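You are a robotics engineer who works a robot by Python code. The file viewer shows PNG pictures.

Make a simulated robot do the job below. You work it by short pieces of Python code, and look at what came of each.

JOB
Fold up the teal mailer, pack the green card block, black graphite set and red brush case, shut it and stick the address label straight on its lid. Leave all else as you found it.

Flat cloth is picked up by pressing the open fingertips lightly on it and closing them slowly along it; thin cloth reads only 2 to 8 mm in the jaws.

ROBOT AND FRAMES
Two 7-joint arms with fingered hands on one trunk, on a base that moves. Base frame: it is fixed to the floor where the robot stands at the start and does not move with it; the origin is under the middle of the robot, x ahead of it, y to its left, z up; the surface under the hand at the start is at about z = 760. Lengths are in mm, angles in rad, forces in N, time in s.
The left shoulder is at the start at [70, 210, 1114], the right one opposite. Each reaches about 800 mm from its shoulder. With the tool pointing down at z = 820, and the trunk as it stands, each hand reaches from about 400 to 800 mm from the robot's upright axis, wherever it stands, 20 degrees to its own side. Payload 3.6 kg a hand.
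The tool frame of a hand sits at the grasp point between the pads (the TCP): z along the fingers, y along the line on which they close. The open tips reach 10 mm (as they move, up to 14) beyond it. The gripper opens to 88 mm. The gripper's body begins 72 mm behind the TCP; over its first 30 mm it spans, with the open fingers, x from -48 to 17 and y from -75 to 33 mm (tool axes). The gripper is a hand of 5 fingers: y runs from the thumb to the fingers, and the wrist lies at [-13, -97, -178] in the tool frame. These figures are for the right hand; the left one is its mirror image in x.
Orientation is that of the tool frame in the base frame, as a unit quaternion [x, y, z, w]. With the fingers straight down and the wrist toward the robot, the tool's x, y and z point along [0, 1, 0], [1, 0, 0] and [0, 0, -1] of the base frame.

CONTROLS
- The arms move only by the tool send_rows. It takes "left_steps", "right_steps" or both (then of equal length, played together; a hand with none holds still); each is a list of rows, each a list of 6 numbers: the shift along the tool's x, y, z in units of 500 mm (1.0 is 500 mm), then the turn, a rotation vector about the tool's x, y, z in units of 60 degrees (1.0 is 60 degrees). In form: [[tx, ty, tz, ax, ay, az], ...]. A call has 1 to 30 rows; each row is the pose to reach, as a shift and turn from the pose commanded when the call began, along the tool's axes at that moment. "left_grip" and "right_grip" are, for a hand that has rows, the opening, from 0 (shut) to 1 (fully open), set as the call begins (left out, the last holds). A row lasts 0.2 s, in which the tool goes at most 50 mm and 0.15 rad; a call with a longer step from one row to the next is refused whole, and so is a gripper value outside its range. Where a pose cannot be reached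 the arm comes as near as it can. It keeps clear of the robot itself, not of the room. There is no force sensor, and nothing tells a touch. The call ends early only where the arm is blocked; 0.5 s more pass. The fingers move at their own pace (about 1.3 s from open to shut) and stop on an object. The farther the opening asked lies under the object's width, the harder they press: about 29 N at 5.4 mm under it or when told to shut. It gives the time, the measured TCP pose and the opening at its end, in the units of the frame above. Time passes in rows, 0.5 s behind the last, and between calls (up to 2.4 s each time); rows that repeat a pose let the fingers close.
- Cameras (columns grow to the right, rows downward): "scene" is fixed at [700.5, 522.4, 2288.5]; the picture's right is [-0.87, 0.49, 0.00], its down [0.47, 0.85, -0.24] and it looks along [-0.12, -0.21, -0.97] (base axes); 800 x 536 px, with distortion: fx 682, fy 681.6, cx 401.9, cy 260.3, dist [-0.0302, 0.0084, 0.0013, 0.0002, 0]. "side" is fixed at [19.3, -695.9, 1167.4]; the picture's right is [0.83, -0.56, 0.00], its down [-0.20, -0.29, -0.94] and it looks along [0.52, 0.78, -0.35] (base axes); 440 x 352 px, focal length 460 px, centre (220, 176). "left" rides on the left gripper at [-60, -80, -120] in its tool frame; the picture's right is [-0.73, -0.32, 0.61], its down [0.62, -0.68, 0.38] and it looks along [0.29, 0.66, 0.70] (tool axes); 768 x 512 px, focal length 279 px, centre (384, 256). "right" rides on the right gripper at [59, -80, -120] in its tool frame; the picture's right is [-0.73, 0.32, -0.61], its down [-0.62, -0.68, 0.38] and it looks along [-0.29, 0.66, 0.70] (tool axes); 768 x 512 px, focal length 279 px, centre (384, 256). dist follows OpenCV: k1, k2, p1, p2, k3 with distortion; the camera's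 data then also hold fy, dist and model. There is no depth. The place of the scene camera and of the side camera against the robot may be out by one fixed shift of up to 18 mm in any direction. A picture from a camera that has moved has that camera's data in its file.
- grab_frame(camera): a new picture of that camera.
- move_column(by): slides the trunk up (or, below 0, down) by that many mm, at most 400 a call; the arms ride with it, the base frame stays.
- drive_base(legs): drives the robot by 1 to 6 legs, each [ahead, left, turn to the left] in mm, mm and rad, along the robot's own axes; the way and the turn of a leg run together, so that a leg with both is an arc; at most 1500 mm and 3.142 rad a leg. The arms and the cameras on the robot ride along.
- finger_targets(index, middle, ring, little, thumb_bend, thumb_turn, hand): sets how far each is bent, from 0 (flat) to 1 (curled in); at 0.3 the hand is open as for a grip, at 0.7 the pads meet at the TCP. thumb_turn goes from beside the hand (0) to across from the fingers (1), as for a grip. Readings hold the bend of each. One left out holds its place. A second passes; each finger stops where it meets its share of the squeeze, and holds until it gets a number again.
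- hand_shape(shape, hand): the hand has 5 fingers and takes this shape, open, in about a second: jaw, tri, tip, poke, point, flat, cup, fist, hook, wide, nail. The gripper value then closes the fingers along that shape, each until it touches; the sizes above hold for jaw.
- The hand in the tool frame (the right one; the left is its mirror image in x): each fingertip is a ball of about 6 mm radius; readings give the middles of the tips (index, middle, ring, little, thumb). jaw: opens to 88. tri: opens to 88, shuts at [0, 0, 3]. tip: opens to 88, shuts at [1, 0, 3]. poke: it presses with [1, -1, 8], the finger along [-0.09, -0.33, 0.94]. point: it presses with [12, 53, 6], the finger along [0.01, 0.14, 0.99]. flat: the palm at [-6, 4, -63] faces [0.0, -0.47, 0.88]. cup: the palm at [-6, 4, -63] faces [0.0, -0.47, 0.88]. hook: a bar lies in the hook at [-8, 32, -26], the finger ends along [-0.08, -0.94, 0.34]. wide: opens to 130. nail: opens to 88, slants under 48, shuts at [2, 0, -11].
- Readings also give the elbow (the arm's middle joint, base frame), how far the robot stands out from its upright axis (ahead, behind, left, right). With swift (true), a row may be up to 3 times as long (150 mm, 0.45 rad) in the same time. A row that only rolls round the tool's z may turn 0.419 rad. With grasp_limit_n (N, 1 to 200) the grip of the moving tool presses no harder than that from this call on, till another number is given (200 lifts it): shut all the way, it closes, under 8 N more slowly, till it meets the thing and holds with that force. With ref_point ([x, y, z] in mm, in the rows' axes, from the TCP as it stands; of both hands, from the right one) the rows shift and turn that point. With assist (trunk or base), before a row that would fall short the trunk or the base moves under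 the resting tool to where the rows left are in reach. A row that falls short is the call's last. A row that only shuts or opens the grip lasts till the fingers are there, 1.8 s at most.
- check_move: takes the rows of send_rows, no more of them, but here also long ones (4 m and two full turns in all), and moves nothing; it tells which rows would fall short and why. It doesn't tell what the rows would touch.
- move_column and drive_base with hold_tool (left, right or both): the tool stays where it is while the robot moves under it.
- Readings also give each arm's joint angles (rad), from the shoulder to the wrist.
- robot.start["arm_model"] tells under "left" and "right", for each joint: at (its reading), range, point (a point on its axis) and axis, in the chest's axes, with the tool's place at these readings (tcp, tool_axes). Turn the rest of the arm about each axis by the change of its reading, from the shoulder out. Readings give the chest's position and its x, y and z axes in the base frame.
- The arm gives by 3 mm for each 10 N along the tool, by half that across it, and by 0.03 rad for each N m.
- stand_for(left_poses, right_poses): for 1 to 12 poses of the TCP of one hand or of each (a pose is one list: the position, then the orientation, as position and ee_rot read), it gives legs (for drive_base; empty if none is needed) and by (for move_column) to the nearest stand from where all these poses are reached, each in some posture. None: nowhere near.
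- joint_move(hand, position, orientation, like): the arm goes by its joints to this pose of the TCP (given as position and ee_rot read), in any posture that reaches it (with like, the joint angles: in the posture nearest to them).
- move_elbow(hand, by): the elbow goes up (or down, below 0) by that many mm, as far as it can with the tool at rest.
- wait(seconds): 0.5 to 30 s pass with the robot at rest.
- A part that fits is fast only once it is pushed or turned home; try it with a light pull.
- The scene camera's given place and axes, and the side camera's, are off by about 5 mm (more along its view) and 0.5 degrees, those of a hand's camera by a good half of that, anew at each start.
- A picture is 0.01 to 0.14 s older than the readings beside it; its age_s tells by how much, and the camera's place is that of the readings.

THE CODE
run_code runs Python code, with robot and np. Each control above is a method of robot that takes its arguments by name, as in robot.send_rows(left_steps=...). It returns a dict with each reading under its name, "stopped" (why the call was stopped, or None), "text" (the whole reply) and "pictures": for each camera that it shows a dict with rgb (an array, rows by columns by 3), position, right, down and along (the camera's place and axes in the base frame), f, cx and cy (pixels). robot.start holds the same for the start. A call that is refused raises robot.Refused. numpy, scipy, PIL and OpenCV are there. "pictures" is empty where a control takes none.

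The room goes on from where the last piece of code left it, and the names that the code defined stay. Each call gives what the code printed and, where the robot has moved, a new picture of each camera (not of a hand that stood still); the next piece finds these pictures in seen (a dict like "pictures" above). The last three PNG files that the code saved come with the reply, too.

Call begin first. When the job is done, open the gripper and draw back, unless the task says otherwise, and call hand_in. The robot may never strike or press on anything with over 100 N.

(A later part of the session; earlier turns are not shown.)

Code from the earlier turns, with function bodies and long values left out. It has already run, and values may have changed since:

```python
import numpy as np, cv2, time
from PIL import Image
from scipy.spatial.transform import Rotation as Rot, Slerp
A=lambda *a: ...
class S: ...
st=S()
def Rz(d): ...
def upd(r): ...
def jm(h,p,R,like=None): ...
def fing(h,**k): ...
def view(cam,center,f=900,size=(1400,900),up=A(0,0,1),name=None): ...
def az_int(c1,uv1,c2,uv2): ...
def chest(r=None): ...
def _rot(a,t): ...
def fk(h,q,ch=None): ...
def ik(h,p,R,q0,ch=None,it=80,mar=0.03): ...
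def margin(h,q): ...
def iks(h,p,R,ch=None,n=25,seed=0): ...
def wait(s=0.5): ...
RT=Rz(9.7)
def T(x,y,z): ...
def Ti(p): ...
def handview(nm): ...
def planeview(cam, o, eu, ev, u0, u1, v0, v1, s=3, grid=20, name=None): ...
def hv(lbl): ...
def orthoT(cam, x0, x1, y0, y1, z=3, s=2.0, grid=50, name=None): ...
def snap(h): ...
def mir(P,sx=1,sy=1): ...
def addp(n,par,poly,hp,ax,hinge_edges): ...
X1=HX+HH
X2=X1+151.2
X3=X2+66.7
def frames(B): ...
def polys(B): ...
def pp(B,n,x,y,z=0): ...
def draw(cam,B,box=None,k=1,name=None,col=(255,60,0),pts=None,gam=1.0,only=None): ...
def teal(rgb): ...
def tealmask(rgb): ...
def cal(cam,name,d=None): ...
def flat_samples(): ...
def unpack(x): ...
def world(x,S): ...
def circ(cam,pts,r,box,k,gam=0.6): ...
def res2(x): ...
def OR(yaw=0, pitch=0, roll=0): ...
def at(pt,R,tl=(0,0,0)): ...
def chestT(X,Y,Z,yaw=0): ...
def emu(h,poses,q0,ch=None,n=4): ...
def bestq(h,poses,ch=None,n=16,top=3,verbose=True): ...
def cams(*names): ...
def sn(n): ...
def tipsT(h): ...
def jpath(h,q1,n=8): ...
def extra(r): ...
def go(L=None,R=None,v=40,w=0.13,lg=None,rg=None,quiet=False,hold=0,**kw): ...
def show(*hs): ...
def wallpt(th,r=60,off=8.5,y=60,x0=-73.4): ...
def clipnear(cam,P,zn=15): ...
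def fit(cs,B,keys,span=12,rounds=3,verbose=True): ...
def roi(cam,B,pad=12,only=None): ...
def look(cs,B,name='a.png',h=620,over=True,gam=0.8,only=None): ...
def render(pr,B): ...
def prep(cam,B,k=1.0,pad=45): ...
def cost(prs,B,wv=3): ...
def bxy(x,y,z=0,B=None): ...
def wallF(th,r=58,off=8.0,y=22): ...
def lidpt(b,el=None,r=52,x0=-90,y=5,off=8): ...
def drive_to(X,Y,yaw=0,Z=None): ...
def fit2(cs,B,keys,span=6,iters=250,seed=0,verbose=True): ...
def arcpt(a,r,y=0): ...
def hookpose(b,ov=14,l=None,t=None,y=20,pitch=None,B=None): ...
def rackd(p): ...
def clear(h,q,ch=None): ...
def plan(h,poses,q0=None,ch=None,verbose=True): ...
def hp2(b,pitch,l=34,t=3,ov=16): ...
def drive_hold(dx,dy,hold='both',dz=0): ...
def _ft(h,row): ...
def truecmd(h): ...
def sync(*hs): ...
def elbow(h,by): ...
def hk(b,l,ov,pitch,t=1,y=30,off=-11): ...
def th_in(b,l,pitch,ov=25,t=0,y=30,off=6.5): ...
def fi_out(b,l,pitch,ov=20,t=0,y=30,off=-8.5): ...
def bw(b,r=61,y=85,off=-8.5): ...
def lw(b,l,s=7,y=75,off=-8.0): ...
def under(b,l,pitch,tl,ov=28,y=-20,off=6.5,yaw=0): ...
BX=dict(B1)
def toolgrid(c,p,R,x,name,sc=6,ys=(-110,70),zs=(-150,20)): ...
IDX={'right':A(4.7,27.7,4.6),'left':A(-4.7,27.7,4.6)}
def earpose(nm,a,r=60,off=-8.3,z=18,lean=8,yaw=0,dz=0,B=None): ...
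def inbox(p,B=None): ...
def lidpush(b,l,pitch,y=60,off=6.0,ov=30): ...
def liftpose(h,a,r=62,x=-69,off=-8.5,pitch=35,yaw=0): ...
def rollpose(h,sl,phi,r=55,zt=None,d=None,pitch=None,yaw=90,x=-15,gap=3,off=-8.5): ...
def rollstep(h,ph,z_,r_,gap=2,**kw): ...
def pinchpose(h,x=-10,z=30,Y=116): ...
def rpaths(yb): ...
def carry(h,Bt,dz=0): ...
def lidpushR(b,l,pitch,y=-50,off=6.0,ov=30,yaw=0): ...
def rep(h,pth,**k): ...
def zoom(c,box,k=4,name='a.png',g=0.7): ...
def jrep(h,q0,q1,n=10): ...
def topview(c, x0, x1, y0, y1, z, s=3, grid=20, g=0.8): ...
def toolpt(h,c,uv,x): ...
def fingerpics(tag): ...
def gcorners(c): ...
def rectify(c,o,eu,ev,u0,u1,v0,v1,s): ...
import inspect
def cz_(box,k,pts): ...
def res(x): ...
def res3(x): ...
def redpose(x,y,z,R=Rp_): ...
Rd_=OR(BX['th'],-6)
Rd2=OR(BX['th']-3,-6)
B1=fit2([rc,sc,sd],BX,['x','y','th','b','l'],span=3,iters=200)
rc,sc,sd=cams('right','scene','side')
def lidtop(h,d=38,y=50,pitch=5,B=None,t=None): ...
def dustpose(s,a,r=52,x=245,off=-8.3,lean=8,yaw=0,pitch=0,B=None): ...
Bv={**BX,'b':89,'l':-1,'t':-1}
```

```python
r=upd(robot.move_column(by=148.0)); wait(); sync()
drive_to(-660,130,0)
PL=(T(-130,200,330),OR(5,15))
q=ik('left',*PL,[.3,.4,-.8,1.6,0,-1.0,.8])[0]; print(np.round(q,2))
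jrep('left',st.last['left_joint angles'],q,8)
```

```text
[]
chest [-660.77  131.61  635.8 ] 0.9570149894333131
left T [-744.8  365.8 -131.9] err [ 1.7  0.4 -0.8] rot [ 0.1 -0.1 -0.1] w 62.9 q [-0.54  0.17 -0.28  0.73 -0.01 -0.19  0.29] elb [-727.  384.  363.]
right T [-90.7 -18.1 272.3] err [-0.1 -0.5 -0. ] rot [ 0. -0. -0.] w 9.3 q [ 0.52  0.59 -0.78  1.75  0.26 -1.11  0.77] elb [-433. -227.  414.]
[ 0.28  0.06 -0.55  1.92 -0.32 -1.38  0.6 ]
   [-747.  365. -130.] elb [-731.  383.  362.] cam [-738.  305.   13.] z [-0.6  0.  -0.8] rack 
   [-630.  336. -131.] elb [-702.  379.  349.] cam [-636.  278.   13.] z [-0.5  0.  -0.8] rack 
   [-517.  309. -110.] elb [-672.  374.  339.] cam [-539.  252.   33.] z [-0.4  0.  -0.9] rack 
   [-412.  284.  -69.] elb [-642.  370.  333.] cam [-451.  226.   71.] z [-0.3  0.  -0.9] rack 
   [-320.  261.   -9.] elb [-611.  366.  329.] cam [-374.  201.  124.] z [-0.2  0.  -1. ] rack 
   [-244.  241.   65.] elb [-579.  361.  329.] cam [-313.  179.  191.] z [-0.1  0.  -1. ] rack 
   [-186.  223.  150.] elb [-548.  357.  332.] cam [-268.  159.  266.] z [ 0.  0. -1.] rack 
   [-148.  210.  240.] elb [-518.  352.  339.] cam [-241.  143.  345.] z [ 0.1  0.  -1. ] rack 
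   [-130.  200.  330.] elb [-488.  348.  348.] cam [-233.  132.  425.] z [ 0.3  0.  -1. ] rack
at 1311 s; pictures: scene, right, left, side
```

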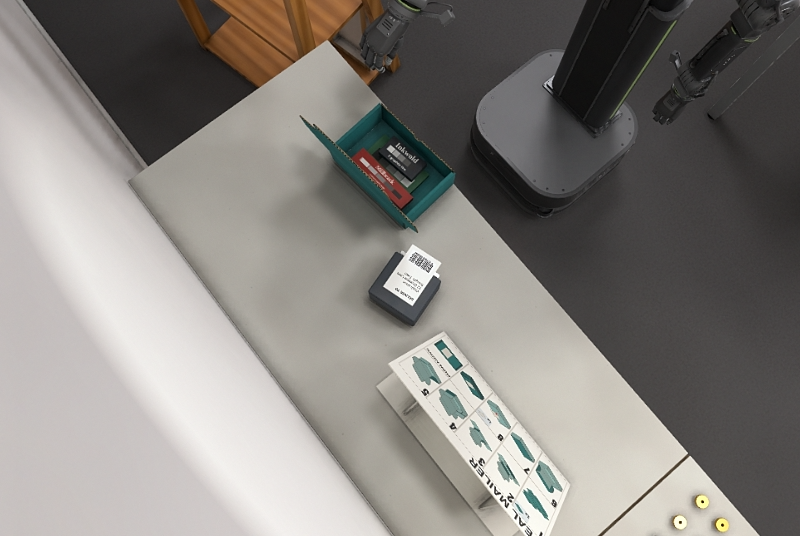

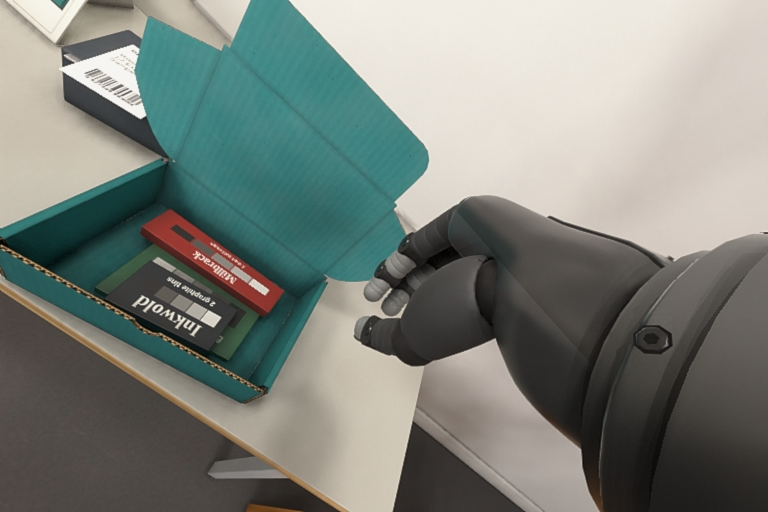

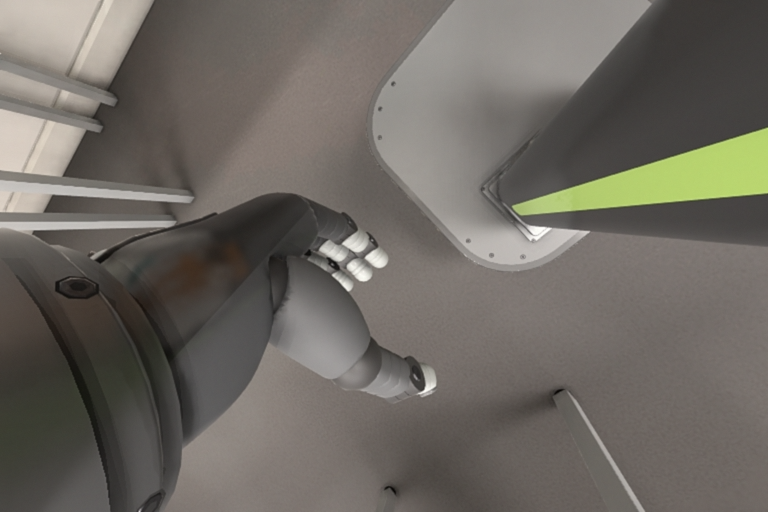

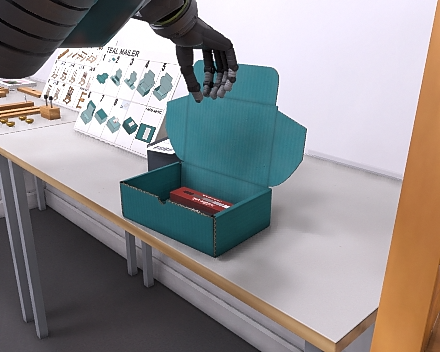

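```python
PL=(T(-120,220,300),OR(5,22))
q=ik('left',*PL,[.4,.6,-.8,1.7,0.2,-1.0,.8])[0]; print(np.round(q,2))
jm('left',*PL,like=[float(a) for a in q]); sync()
go(R=(T(-110,-70,270),OR(5,12)),quiet=True)
fing('right',index=.5,middle=.5,ring=.5,little=.5,thumb_bend=0,thumb_turn=0); wait(1.5)
drive_to(-570,130,0)
lc,rc,sc,sd=cams('left','right','scene','side')
B1=fit2([lc,rc,sc,sd],BX,['x','y','th','b','l','t'],span=2,iters=250); BX.update(B1)
look([lc,rc],BX,'a.png',h=420)
print(st.last['right_fingertips'])
```

```text
[ 0.4   0.37 -0.84  1.88 -0.29 -1.26  1.02]
left T [-119.6  220.3  299.7] err [ 0.4  0.3 -0.3] rot [-0.1  0.4  0.1] w 62.9 q [ 0.36  0.35 -0.79  1.9  -0.31 -1.25  0.97] elb [-472.  431.  366.]
[]
chest [-567.89  130.75  635.8 ] 1.1289023279725594
left T [-30.4 222.  299.6] err [ 0.1 -0.3 -0.4] rot [-0.1  0.   0. ] w 62.9 q [ 0.36  0.35 -0.79  1.9  -0.31 -1.25  0.97] elb [-383.  433.  366.]
right T [-21.  -68.6 270. ] err [-0.3  0.1  0. ] rot [ 0.   0.  -0.1] w 117.5 q [ 0.38  0.76 -0.7   1.87  0.24 -0.98  0.8 ] elb [-383. -271.  424.]
{'x': -18.6, 'y': 90.8, 'th': 5.3, 'b': 86.0, 'l': -2.3, 't': -4.7} 5777
[[4.1, 26.8, 2.7], [-8.7, 28.5, 2.8], [-23.2, 29.0, 0.4], [-36.0, 29.3, -11.1], [90.0, -36.8, -74.9]]
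at 1321 s; pictures: scene, right, left, side, a.png
```

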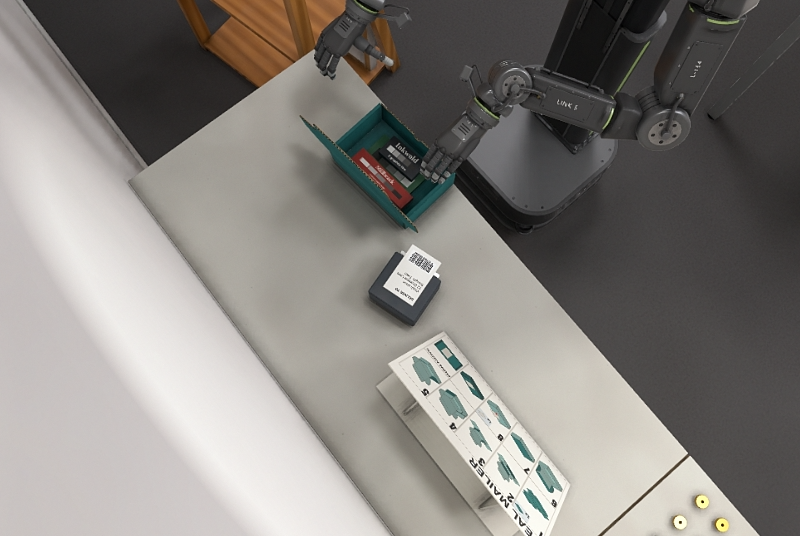

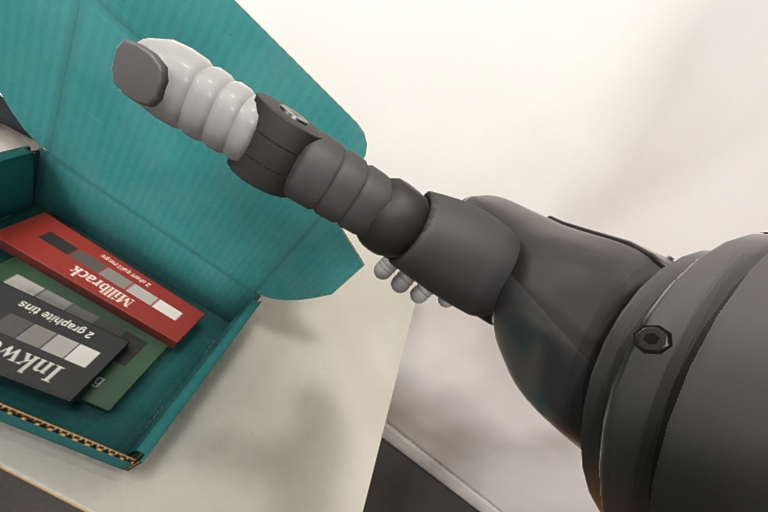

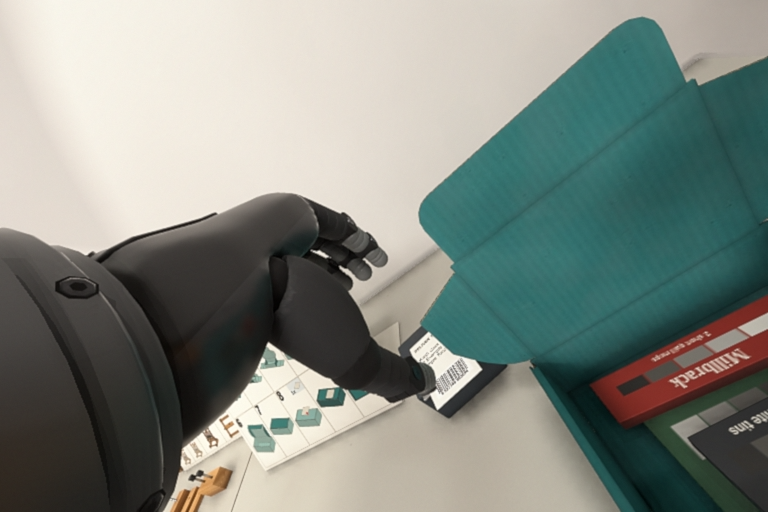

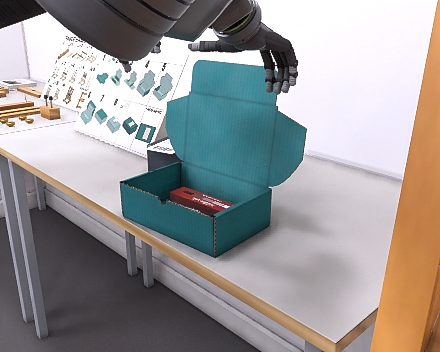

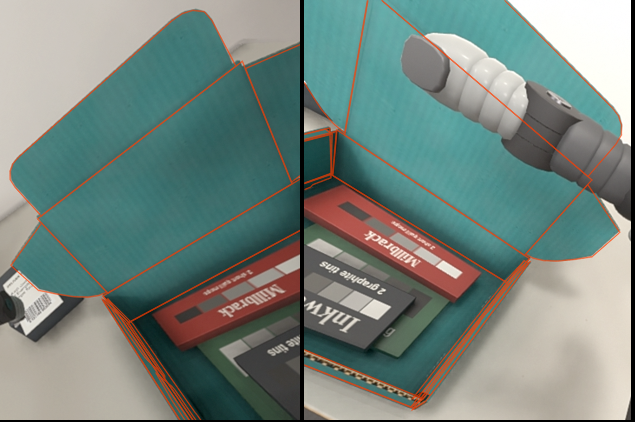

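```python
print(np.round(inbox(pp(BX,'t',X2+38,50,-1.3)),1), np.round(inbox(pp(BX,'t',X3,50,-1.3)),1))
def bpose(x,y,z,pitch,yaw=0,tl=(0,0,0)): return at(A(*bxy(x,y,z)),OR(BX['th']+yaw,pitch),tl)
pth=[bpose(30,70,330,22),bpose(95,55,325,14),bpose(97,55,290,8),bpose(97,55,264,6)]
rep('left',pth+[bpose(80,55,265,5)])
go(L=pth,v=25)
print([np.round(inbox(T(*t)),1) for t in tipsT('left')])
```

```text
[107.9  50.  262.9] [113.4  50.  291.1]
left err 0.0/0.0 margins [1.66 0.39 1.74 0.79 2.54 0.1  2.06] rack 999 end q [ 0.69  0.01 -0.75  1.21 -0.06 -1.21  0.83] elb [-292.  329.  414.]
  q5 [-0.3, -0.1, -0.1, -0.1, -0.1] q6 [-1.3, -1.2, -1.2, -1.1, -1.2]
left T [ 72.5 153.8 263. ] err [-0.3 -0.8 -1. ] rot [ 0.1 -0.1 -0. ] w 62.9 q [ 0.72 -0.02 -0.74  1.13 -0.08 -1.15  0.82] elb [-288.  324.  417.]
[array([133.7,  49.1, 263.7]), array([133.9,  63.5, 263.5]), array([133.1,  77. , 267.4]), array([132.1,  89.6, 277.8]), array([ 58.8,  54.7, 255.6])]
at 1324 s; pictures: scene, left, side
```

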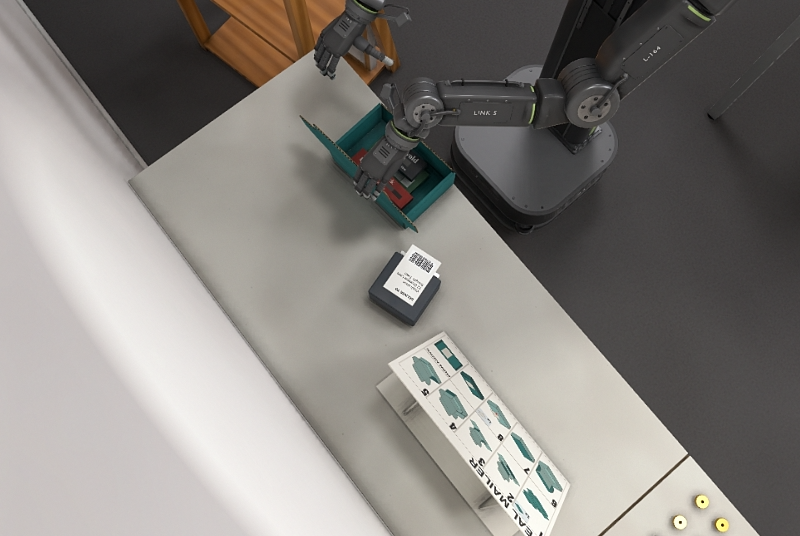

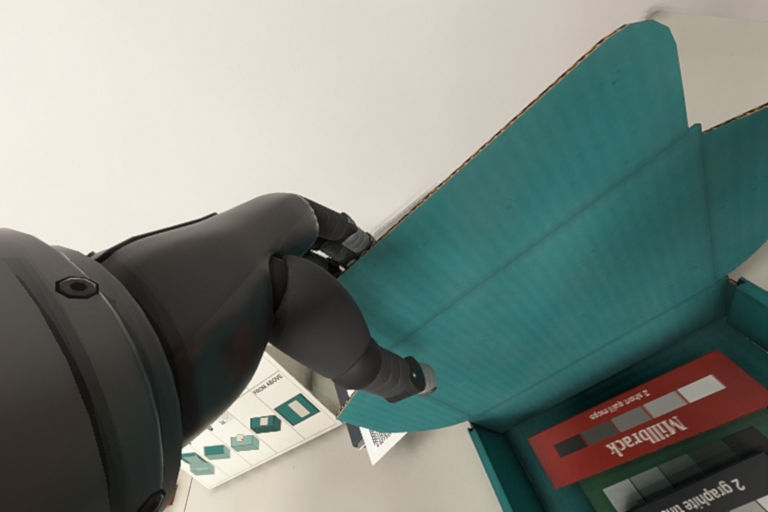

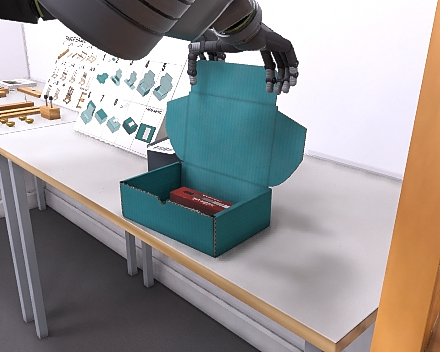

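```python
go(lg=0.14,quiet=True,grasp_limit_n=14)
go(L=bpose(80,55,263,2),v=8,quiet=True)
go(lg=0.0,grasp_limit_n=14); wait(1.0)
print([np.round(inbox(T(*t)),1) for t in tipsT('left')])
lc,rc,sc,sd=cams('left','right','scene','side')
B1=fit2([lc,rc,sc,sd],{**BX,'b':88,'l':0,'t':2},['x','y','th','b','l','t'],span=2.5,iters=250); 
look([lc,rc],B1,'a.png',h=420)
pth=[bpose(20,-200,265,5),bpose(85,-200,240,-4)]+[dustpose(-1,a,B=B1) for a in (-25,0,30,60,90,110,130)]
o=rep('right',pth)
```

```text
left T [ 56.3 153.9 263.6] err [0.4 0.9 0.6] rot [ 0.1 -0.  -0.2] w 0.1 q [ 0.7  -0.01 -0.72  1.18 -0.03 -1.23  0.79] elb [-288.  324.  417.]
[array([ 83.8,  50.6, 261.2]), array([ 83.3,  65. , 260.6]), array([ 84.8,  79.1, 264. ]), array([ 83.1,  92.6, 274.4]), array([ 74. ,  55.2, 261.8])]
{'x': -17.7, 'y': 90.8, 'th': 5.2, 'b': 87.8, 'l': 3.0, 't': 2.1} 5589
right err 0.0/0.0 margins [1.6  0.73 1.66 0.82 2.18 0.45 2.23] rack 67 end q [ 0.45  0.47 -0.81  1.44  0.24 -0.82  0.77] elb [-352. -197.  390.]
  rack [66, 100, 144, 126, 110, 105, 112, 123, 137]
  q5 [0.5, 0.7, 0.6, 0.6, 0.7, 0.6, 0.5, 0.4, 0.2] q6 [-1.0, -1.0, -0.9, -0.9, -0.9, -0.9, -0.8, -0.8, -0.8]
at 1329 s; pictures: scene, left, side, a.png
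```

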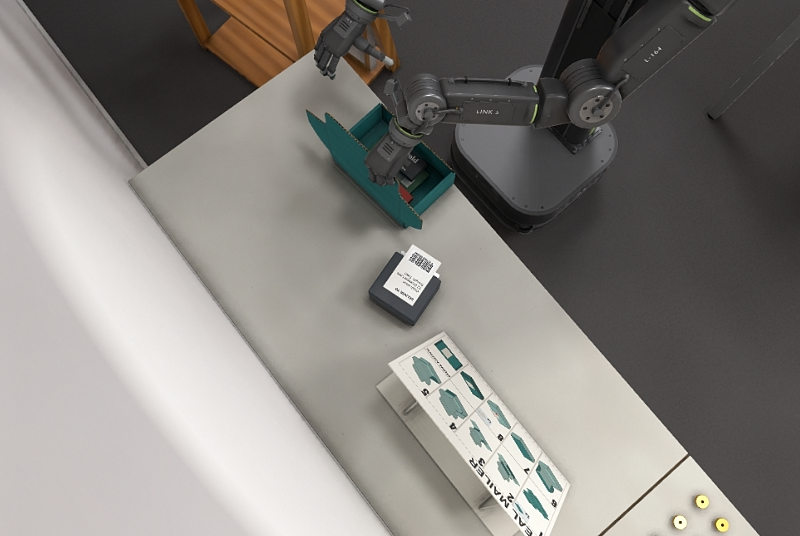

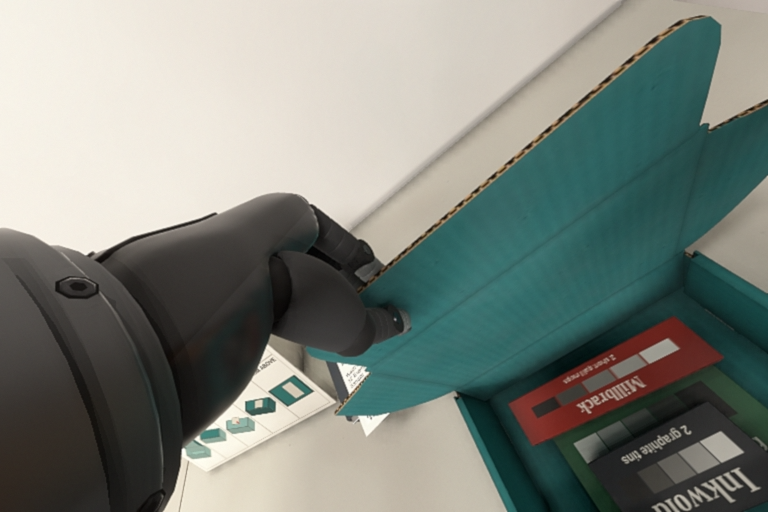

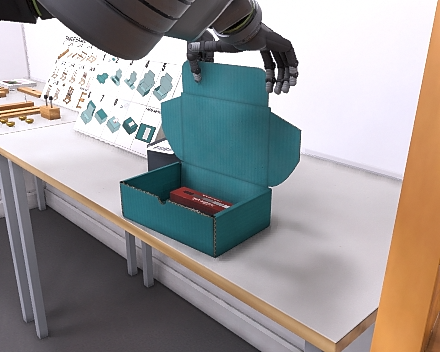

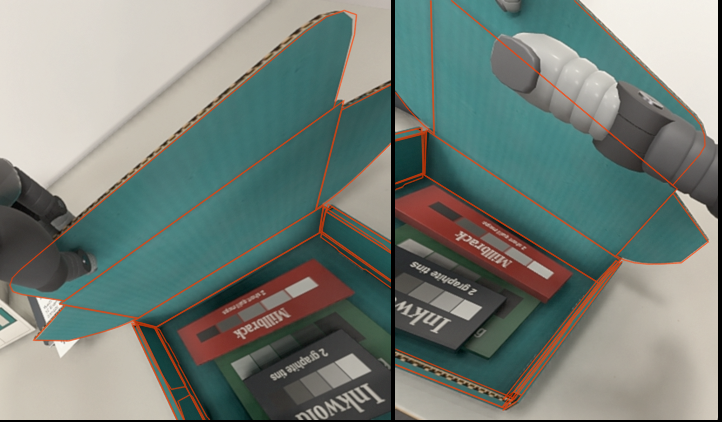

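```python
Bh=dict(B1)
go(R=[bpose(10,-200,265,5),bpose(78,-195,245,-4),dustpose(-1,-15,B=Bh)],v=25,quiet=True)
go(R=[dustpose(-1,a,B=Bh) for a in (0,15,30,45,60)],v=10)
lc,rc,sc,sd=cams('left','right','scene','side')
B1=fit2([lc,rc,sc,sd],{**Bh,'dr':60},['x','y','th','b','l','t','dr'],span=2.5,iters=250); 
look([lc,rc],B1,'a.png',h=420)
```

```text
right T [  7.4 -56.3 175.3] err [ 0.9 -0.2  0. ] rot [ 0.3 -0.  -0.1] w 118.5 q [ 0.54  0.56 -0.79  1.35  0.59 -0.88  0.54] elb [-338. -221.  412.]
{'x': -36.9, 'y': 101.9, 'th': -3.0, 'b': 93.4, 'l': -7.6, 't': -2.1, 'dr': 62.0} 9656
at 1333 s; pictures: scene, right, side, a.png
```

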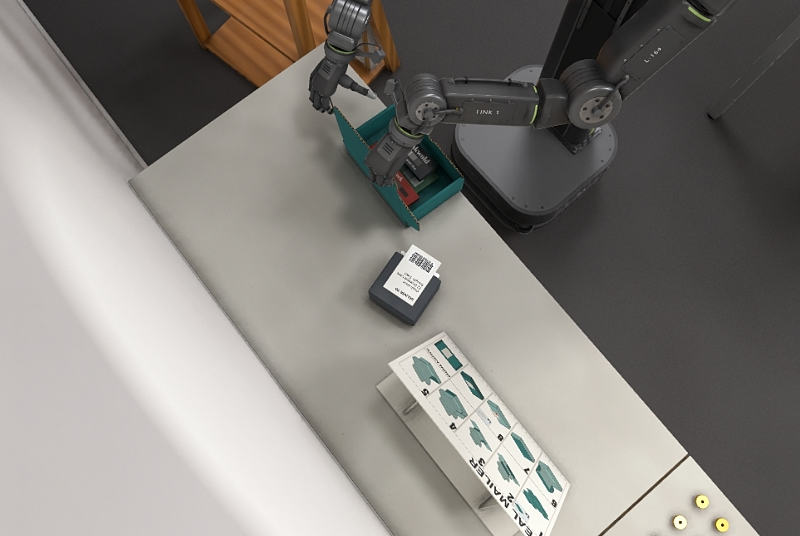

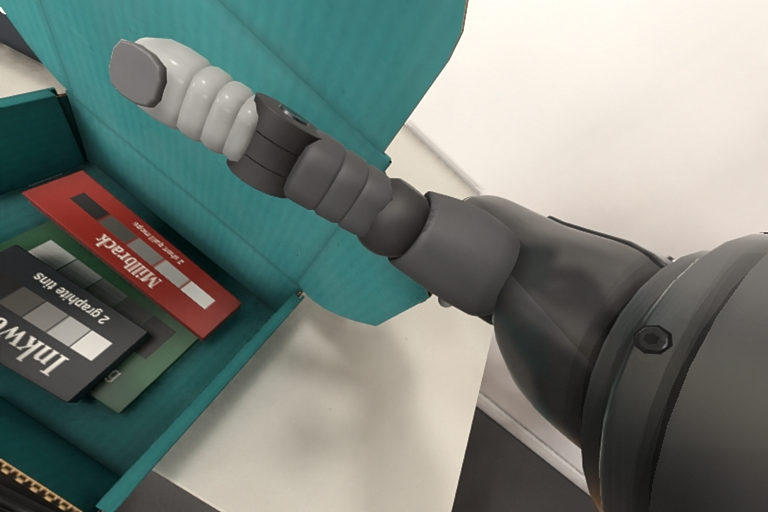

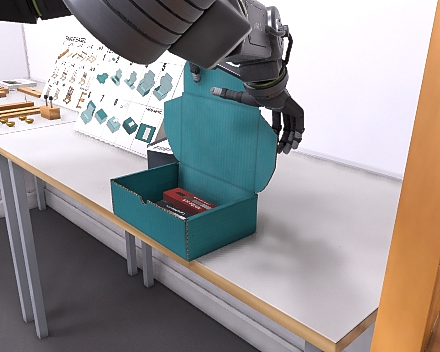

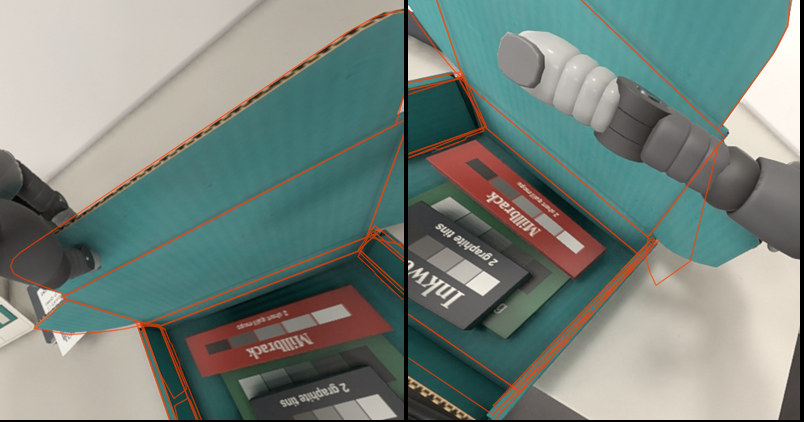

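```python
B1=fit2([lc,rc,sc,sd],{**B1,'dr':25,'b':89,'l':-4,'x':-39,'th':-4},['x','y','th','b','l','t','dr'],span=3,iters=400); 
B1=fit2([lc,rc,sc,sd],B1,['x','y','th','b','l','t','dr'],span=1.5,iters=300); 
look([lc,rc],B1,'a.png',h=420); look([sc,sd],B1,'b.png',h=420)
```

```text
{'x': -41.5, 'y': 101.6, 'th': -2.5, 'b': 85.9, 'l': 1.3, 't': 1.9, 'dr': 18.6} 5990
{'x': -41.5, 'y': 102.3, 'th': -2.8, 'b': 86.2, 'l': 1.1, 't': 0.1, 'dr': 18.4} 5945
at 1333 s; pictures: a.png, b.png
```

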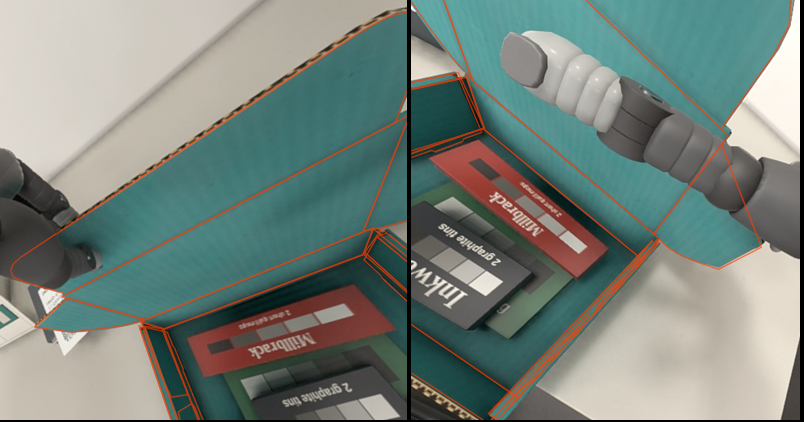

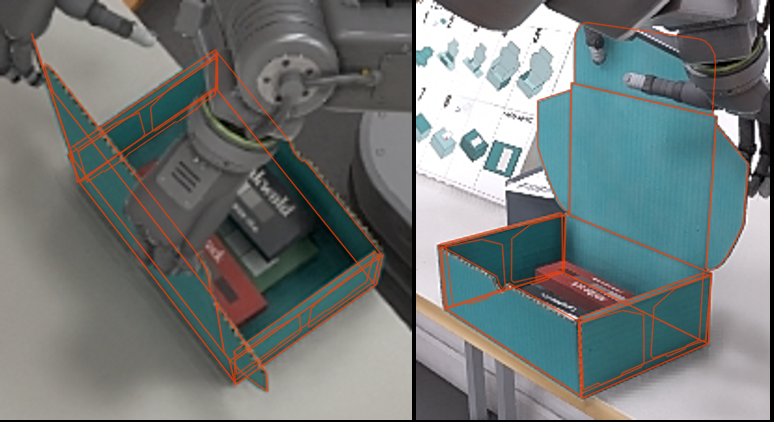

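```python
BX.update({k:B1[k] for k in ('x','y','th','b','l','t')})
p,R=st.cmd['right']
go(R=[(p+RT@A(22,-12,0),R),(p+RT@A(25,-35,70),R),(T(-60,-110,265),OR(0,10))],v=20,quiet=True)
go(lg=0.6,quiet=True,grasp_limit_n=200); wait(.6)
p,R=st.cmd['left']
go(L=[(p+RT@A(0,0,62),OR(5,14)),(T(-40,190,325),OR(3,25)),(T(-140,200,230),OR(3,30))],v=25)
lc,rc,sc,sd=cams('left','right','scene','side')
B1=fit2([lc,rc,sc,sd],{**BX,'dr':3},['x','y','th','b','l','t','dr'],span=2.5,iters=300); BX.update(B1)
look([lc,rc],B1,'a.png',h=420)
```

```text
left T [-139.1  201.   229.5] err [ 0.9  1.  -0.5] rot [ 0.1  0.1 -0.1] w 53.3 q [-0.02  0.37 -0.89  1.96 -0.84 -1.07  1.23] elb [-494.  433.  344.]
{'x': -33.2, 'y': 90.5, 'th': 5.1, 'b': 72.6, 'l': 16.0, 't': 9.1, 'dr': -12.8} 11960
at 1343 s; pictures: scene, right, left, side, a.png
```

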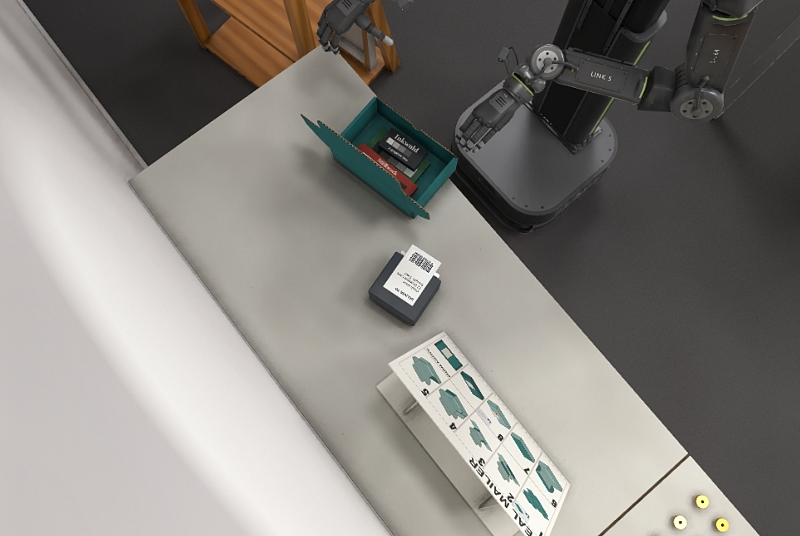

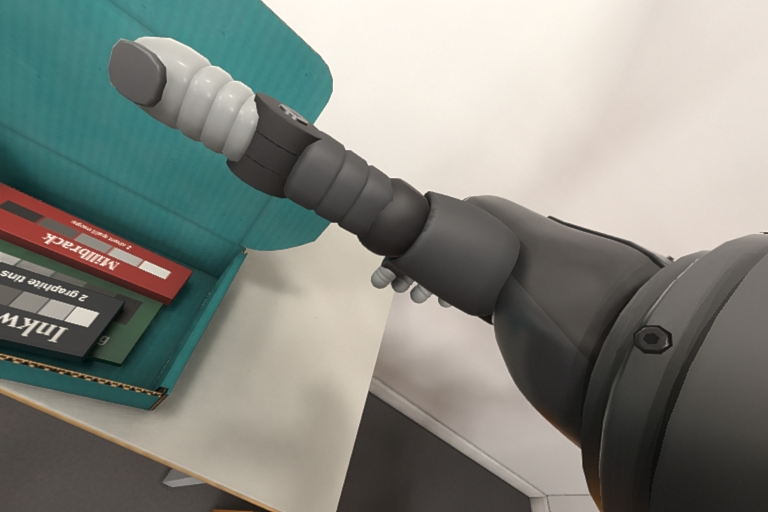

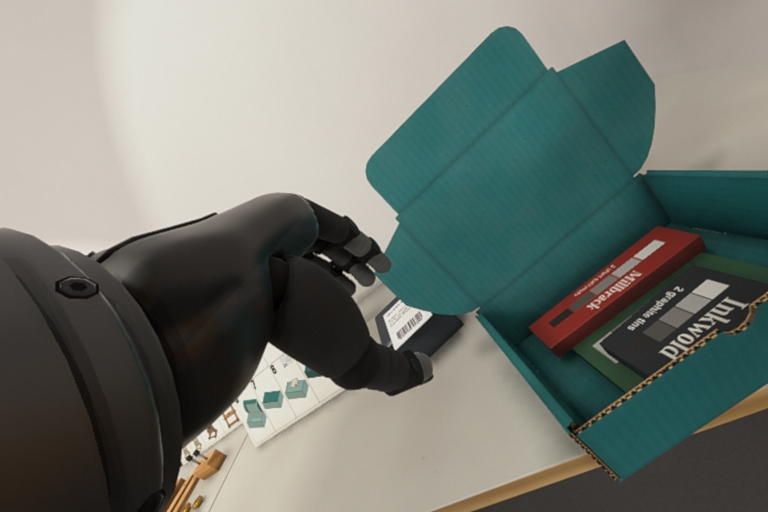

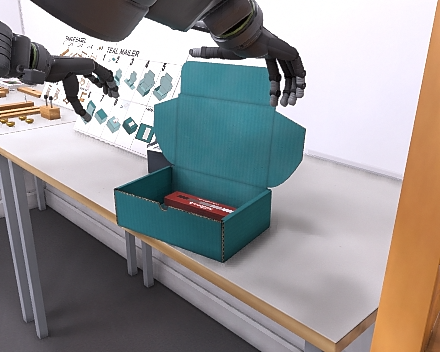

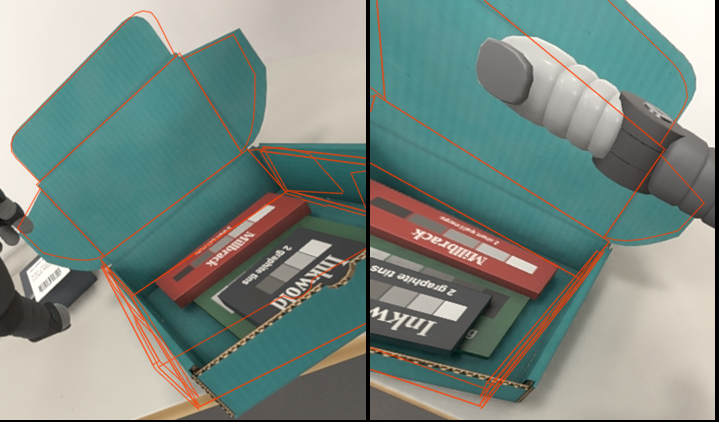

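```python
B0={**BX,'x':-42,'y':80,'th':15,'b':86,'l':-2,'t':-2,'dr':0}
B1=fit2([lc,rc,sc,sd],B0,['x','y','th'],span=8,iters=250)
B1=fit2([lc,rc,sc,sd],B1,['x','y','th','b','l','t','dr'],span=2,iters=300)
look([lc,rc],B1,'a.png',h=420); print(st.last['right_fingertips'],st.last['right_bend'])
```

```text
{'x': -34.8, 'y': 76.7, 'th': 11.6} 5718
{'x': -34.1, 'y': 77.8, 'th': 11.6, 'b': 87.0, 'l': -3.5, 't': -0.2, 'dr': 2.9} 5517
[[4.9, 21.8, 4.8], [-8.7, 28.5, 2.8], [-23.2, 29.0, 0.4], [-36.0, 29.3, -11.1], [90.0, -36.8, -74.9]] [0.55, 0.5, 0.5, 0.49, 0.01, 0.0]
at 1343 s; pictures: a.png
```

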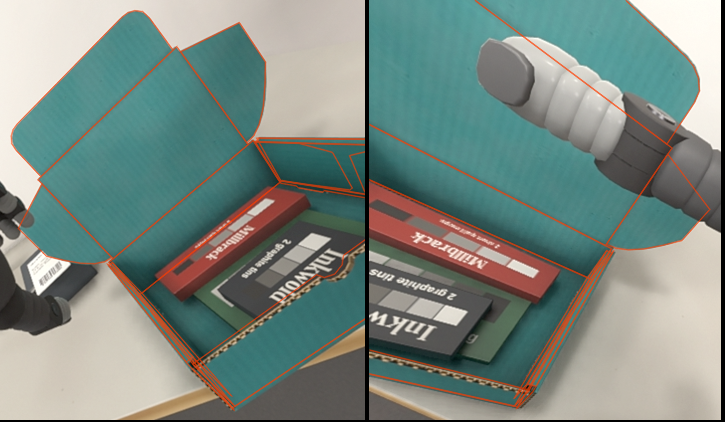

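```python
BX.update(B1); BX['dr']=2
fing('right',index=.45,middle=.5); fing('right',index=.5,middle=.5,ring=.5,little=.5)
go(L=(T(-200,170,200),OR(3,38)),lg=1.0,quiet=True); wait(0.6)
fing('left',index=0.05,middle=0.05,ring=0.05,little=0.05); wait(1.5)
print(st.last['left_fingertips'],st.last['right_fingertips'])
TH_L=np.array(st.last['left_fingertips'][4])
def thumbL(x,y,z,pitch=40,yaw=None,B=None): 
    B=B or BX; return at(A(*bxy(x,y,z,B)),OR(B['th'] if yaw is None else yaw,pitch),TH_L)
o=rep('left',[thumbL(-105,45,130,yaw=5),thumbL(-105,45,40,yaw=5),thumbL(-55,45,40,yaw=5),thumbL(-20,30,100,yaw=5),thumbL(-20,30,39,yaw=5)])
```

```text
[[-8.4, 74.8, -13.8], [8.4, 82.9, -11.2], [27.0, 77.3, -14.3], [42.2, 60.9, -28.2], [-0.8, -49.8, 1.6]] [[5.5, 27.8, 4.1], [-8.7, 28.5, 2.8], [-23.2, 29.0, 0.4], [-36.0, 29.3, -11.1], [90.2, -38.6, -74.7]]
left err 21.8/0.7 margins [1.08 0.05 1.46 0.08 1.27 0.36 0.5 ] rack 999 end q [ 0.52 -0.35 -1.09  0.12 -1.59 -0.91  2.5 ] elb [-354.  216.  400.]
  q5 [-1.3, -1.3, -1.3, -1.4, -1.5, -1.5, -1.4, -1.6] q6 [-1.1, -1.0, -1.0, -1.0, -1.0, -1.0, -0.9, -0.9]
at 1349 s; pictures: scene, left, side
```

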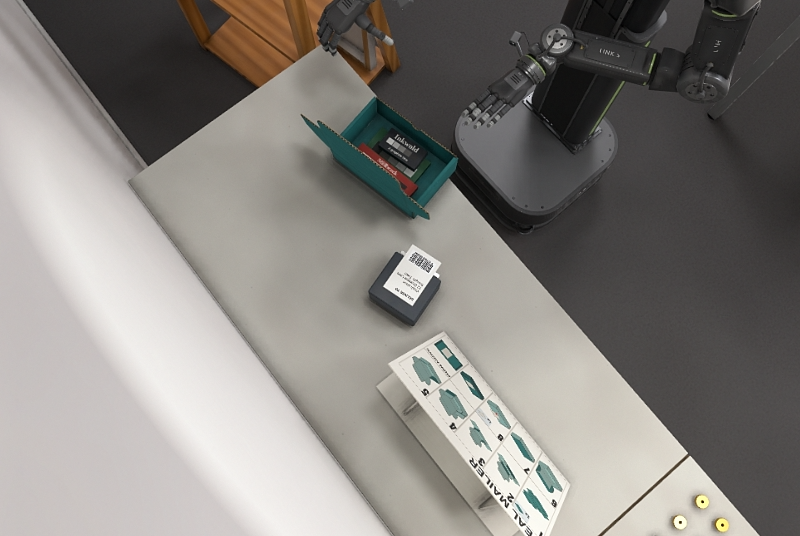

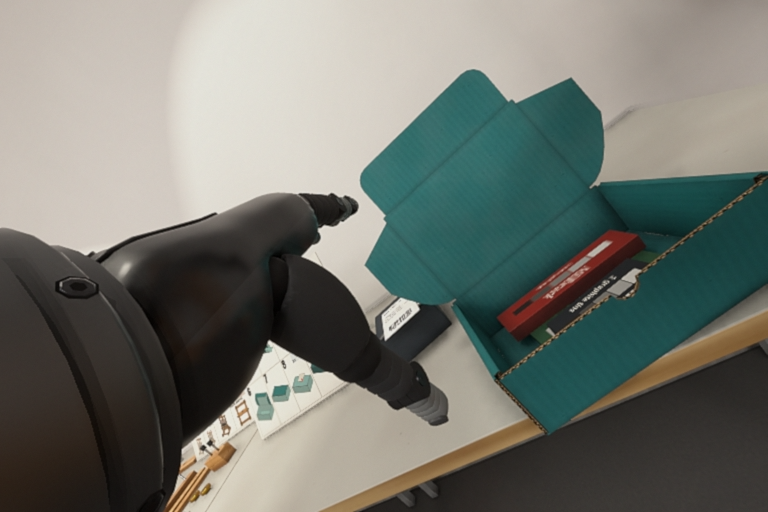

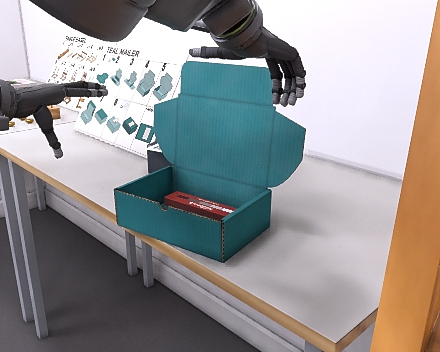

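```python
Bn={**BX,'x':-10,'y':80,'th':5,'b':89,'l':0}
for Z in (500,530,560):
  for X in (-580,-530):
    ch=chestT(X,140,Z); q0=[.3,.4,-.8,1.6,0,-1.0,.8]
    out=[]
    for h,P in [('left',thumbL(-20,30,39,B=Bn)),('right',dustpose(-1,-15,B=Bn)),('right',dustpose(-1,45,B=Bn)),('right',dustpose(-1,130,B=Bn))]:
        q=ik(h,*P,q0,ch)[0]; e=np.linalg.norm(fk(h,q,ch)[0]-P[0]); out.append('%s e%.0f q4 %.1f q5 %.1f q6 %.2f %s'%(h[0],e,q[3],q[4],q[5],round(clear(h,q,ch)) if h=='right' else ''))
    print(Z,X,out)
```

```text
500 -580 ['l e0 q4 1.1 q5 -1.2 q6 -0.84 ', 'r e0 q4 1.1 q5 0.6 q6 -1.25 126', 'r e0 q4 1.5 q5 0.7 q6 -1.26 100', 'r e0 q4 1.7 q5 0.4 q6 -1.17 125']
500 -530 ['l e0 q4 1.3 q5 -1.2 q6 -0.92 ', 'r e0 q4 1.4 q5 0.6 q6 -1.35 90', 'r e0 q4 1.7 q5 0.7 q6 -1.31 71', 'r e0 q4 1.9 q5 0.4 q6 -1.23 101']
530 -580 ['l e0 q4 0.9 q5 -1.3 q6 -0.82 ', 'r e0 q4 1.1 q5 0.6 q6 -1.17 132', 'r e0 q4 1.4 q5 0.7 q6 -1.18 105', 'r e0 q4 1.6 q5 0.4 q6 -1.09 130']
530 -530 ['l e0 q4 1.2 q5 -1.3 q6 -0.88 ', 'r e0 q4 1.4 q5 0.6 q6 -1.27 95', 'r e0 q4 1.7 q5 0.7 q6 -1.23 76', 'r e0 q4 1.8 q5 0.3 q6 -1.15 106']
560 -580 ['l e0 q4 0.7 q5 -1.5 q6 -0.81 ', 'r e0 q4 1.0 q5 0.6 q6 -1.09 138', 'r e0 q4 1.3 q5 0.7 q6 -1.10 111', 'r e0 q4 1.6 q5 0.4 q6 -1.00 136']
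560 -530 ['l e0 q4 1.0 q5 -1.4 q6 -0.86 ', 'r e0 q4 1.3 q5 0.6 q6 -1.19 101', 'r e0 q4 1.6 q5 0.6 q6 -1.14 81', 'r e0 q4 1.8 q5 0.3 q6 -1.06 112']
at 1349 s; pictures: none, as the robot has not moved
```

```python
go(R=(T(-90,-110,330),OR(0,20)),quiet=True)
r=upd(robot.move_column(by=-115.0)); wait(); sync()
pth=[thumbL(-125,45,75,yaw=5,pitch=38),thumbL(-100,45,42,yaw=5,pitch=38)]
rep('left',pth)
go(L=pth,v=25,quiet=True)
p,R=st.cmd['left']
go(L=(p+RT@A(50,3,0),R),v=8)
go(L=(p+RT@A(25,3,30),R),v=15,quiet=True)
lc,rc,sc,sd=cams('left','right','scene','side')
B1=fit2([lc,rc,sc,sd],{**BX,'x':-8,'y':80,'th':5},['x','y','th'],span=6,iters=250)
B1=fit2([lc,rc,sc,sd],B1,['x','y','th','b','l','t','dr'],span=1.5,iters=250)
look([lc,rc],B1,'a.png',h=420)
```

```text
left err 0.0/0.0 margins [1.1  0.45 1.55 0.77 1.63 0.33 1.46] rack 999 end q [ 0.1   0.05 -0.98  1.44 -1.22 -1.02  1.54] elb [-459.  333.  216.]
  q5 [-1.2, -1.2, -1.2] q6 [-1.1, -1.1, -1.0]
left T [-52.8 108.2  73.1] err [ 0.2 -0.7 -0.8] rot [-0.   0.1 -0.2] w 115.0 q [ 0.2   0.   -0.92  1.31 -1.19 -0.94  1.55] elb [-428.  320.  225.]
{'x': 0.2, 'y': 74.0, 'th': 6.8} 6083
{'x': -0.3, 'y': 73.6, 'th': 7.2, 'b': 87.1, 'l': -3.5, 't': -0.7, 'dr': 2.7} 6109
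at 1357 s; pictures: scene, right, left, side, a.png
```

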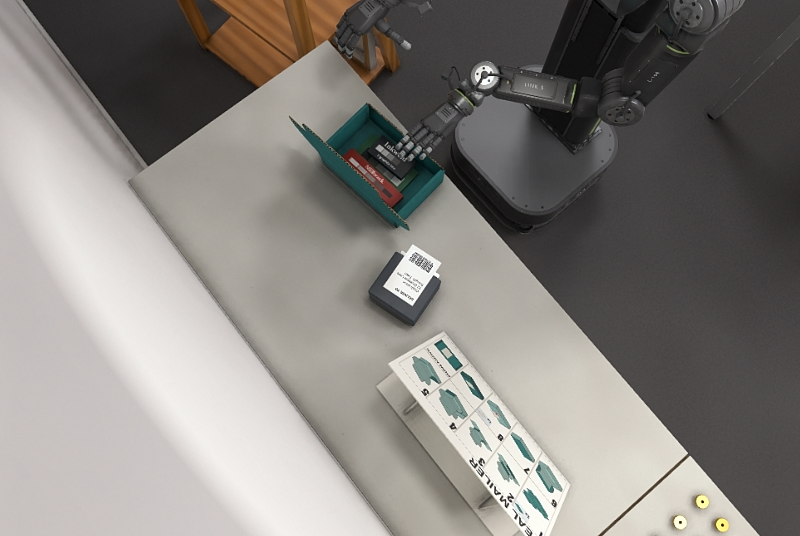

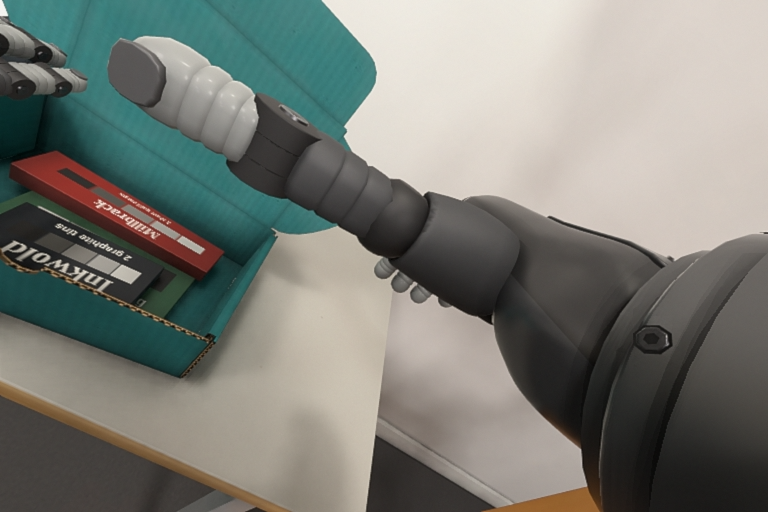

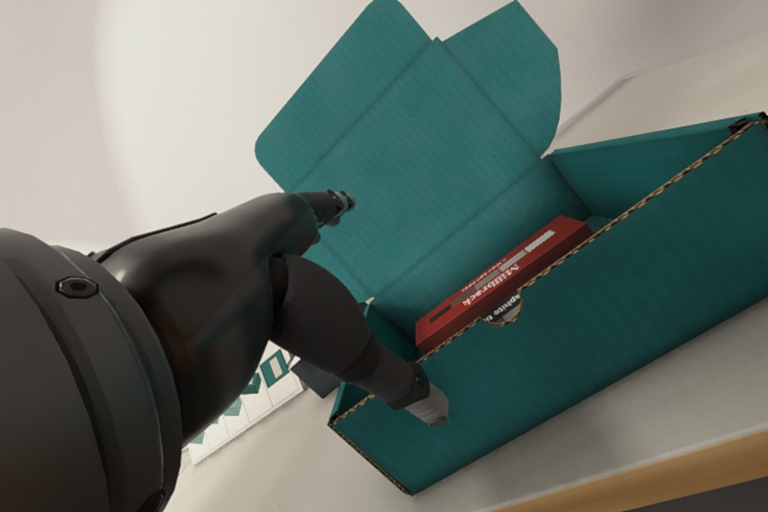

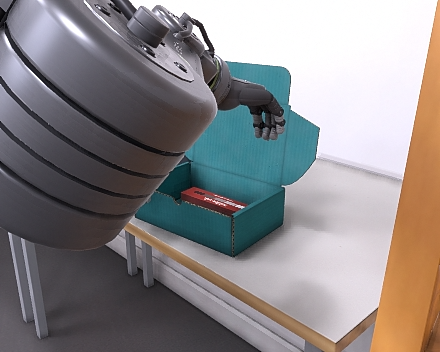

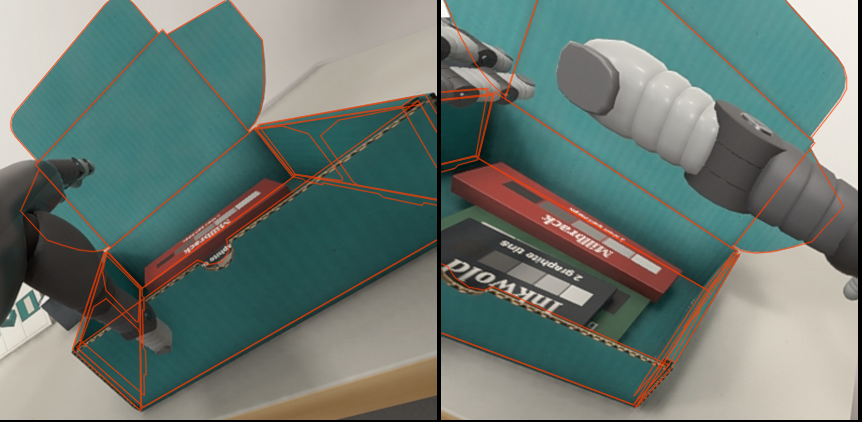

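```python
BX.update(B1)
pth=[thumbL(-105,35,110,pitch=40),thumbL(-35,20,110,pitch=41),thumbL(-22,20,60,pitch=41),thumbL(-21,20,43,pitch=41)]
rep('left',pth)
go(L=pth,v=18)
print([np.round(inbox(T(*t)),1) for t in tipsT('left')])
go(L=thumbL(-21,20,33,pitch=41),v=4); wait(.5); show('left')
print([np.round(inbox(T(*t)),1) for t in tipsT('left')],st.last['left_fingertips'][4])
```

```text
left err 0.0/0.0 margins [1.31 0.26 1.63 0.91 1.6  0.33 1.25] rack 999 end q [ 0.4  -0.14 -0.92  0.94 -1.26 -0.91  1.75] elb [-370.  279.  252.]
  q5 [-1.1, -1.1, -1.2, -1.3] q6 [-1.1, -1.0, -0.9, -0.9]
left T [11.9 95.5 76.9] err [-0.7 -0.7  0. ] rot [-0.1 -0.1  0.2] w 114.0 q [ 0.56 -0.06 -1.26  0.95 -0.96 -1.09  1.84] elb [-333.  303.  264.]
[array([ 62.4,  11.2, 139.4]), array([ 69.9,  28.9, 139.8]), array([ 63.6,  47.5, 138.4]), array([ 42. ,  62.6, 138.1]), array([-22.1,  20.3,  43.6])]
left T [ 9.7 94.2 71. ] err [-2.8 -1.9  4.1] rot [-0.2  0.6  0.1] w 110.1 q [ 0.6  -0.06 -1.36  0.91 -0.88 -1.11  1.89] elb [-329.  298.  272.]
left T [ 9.8 94.  70.8] err [-2.7 -2.1  3.9] rot [-0.2  0.9 -0.2] w 110.0 q [ 0.6  -0.06 -1.36  0.92 -0.87 -1.11  1.88] elb [-326.  301.  277.]
[array([ 61.2,   9.7, 132.5]), array([ 68.8,  27.4, 132.7]), array([ 62.6,  46. , 131.4]), array([ 41.2,  61.3, 131.5]), array([-20.9,  19.5,  40.1])] [0.5, -45.4, 2.0]
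at 1361 s; pictures: scene, left, side
```

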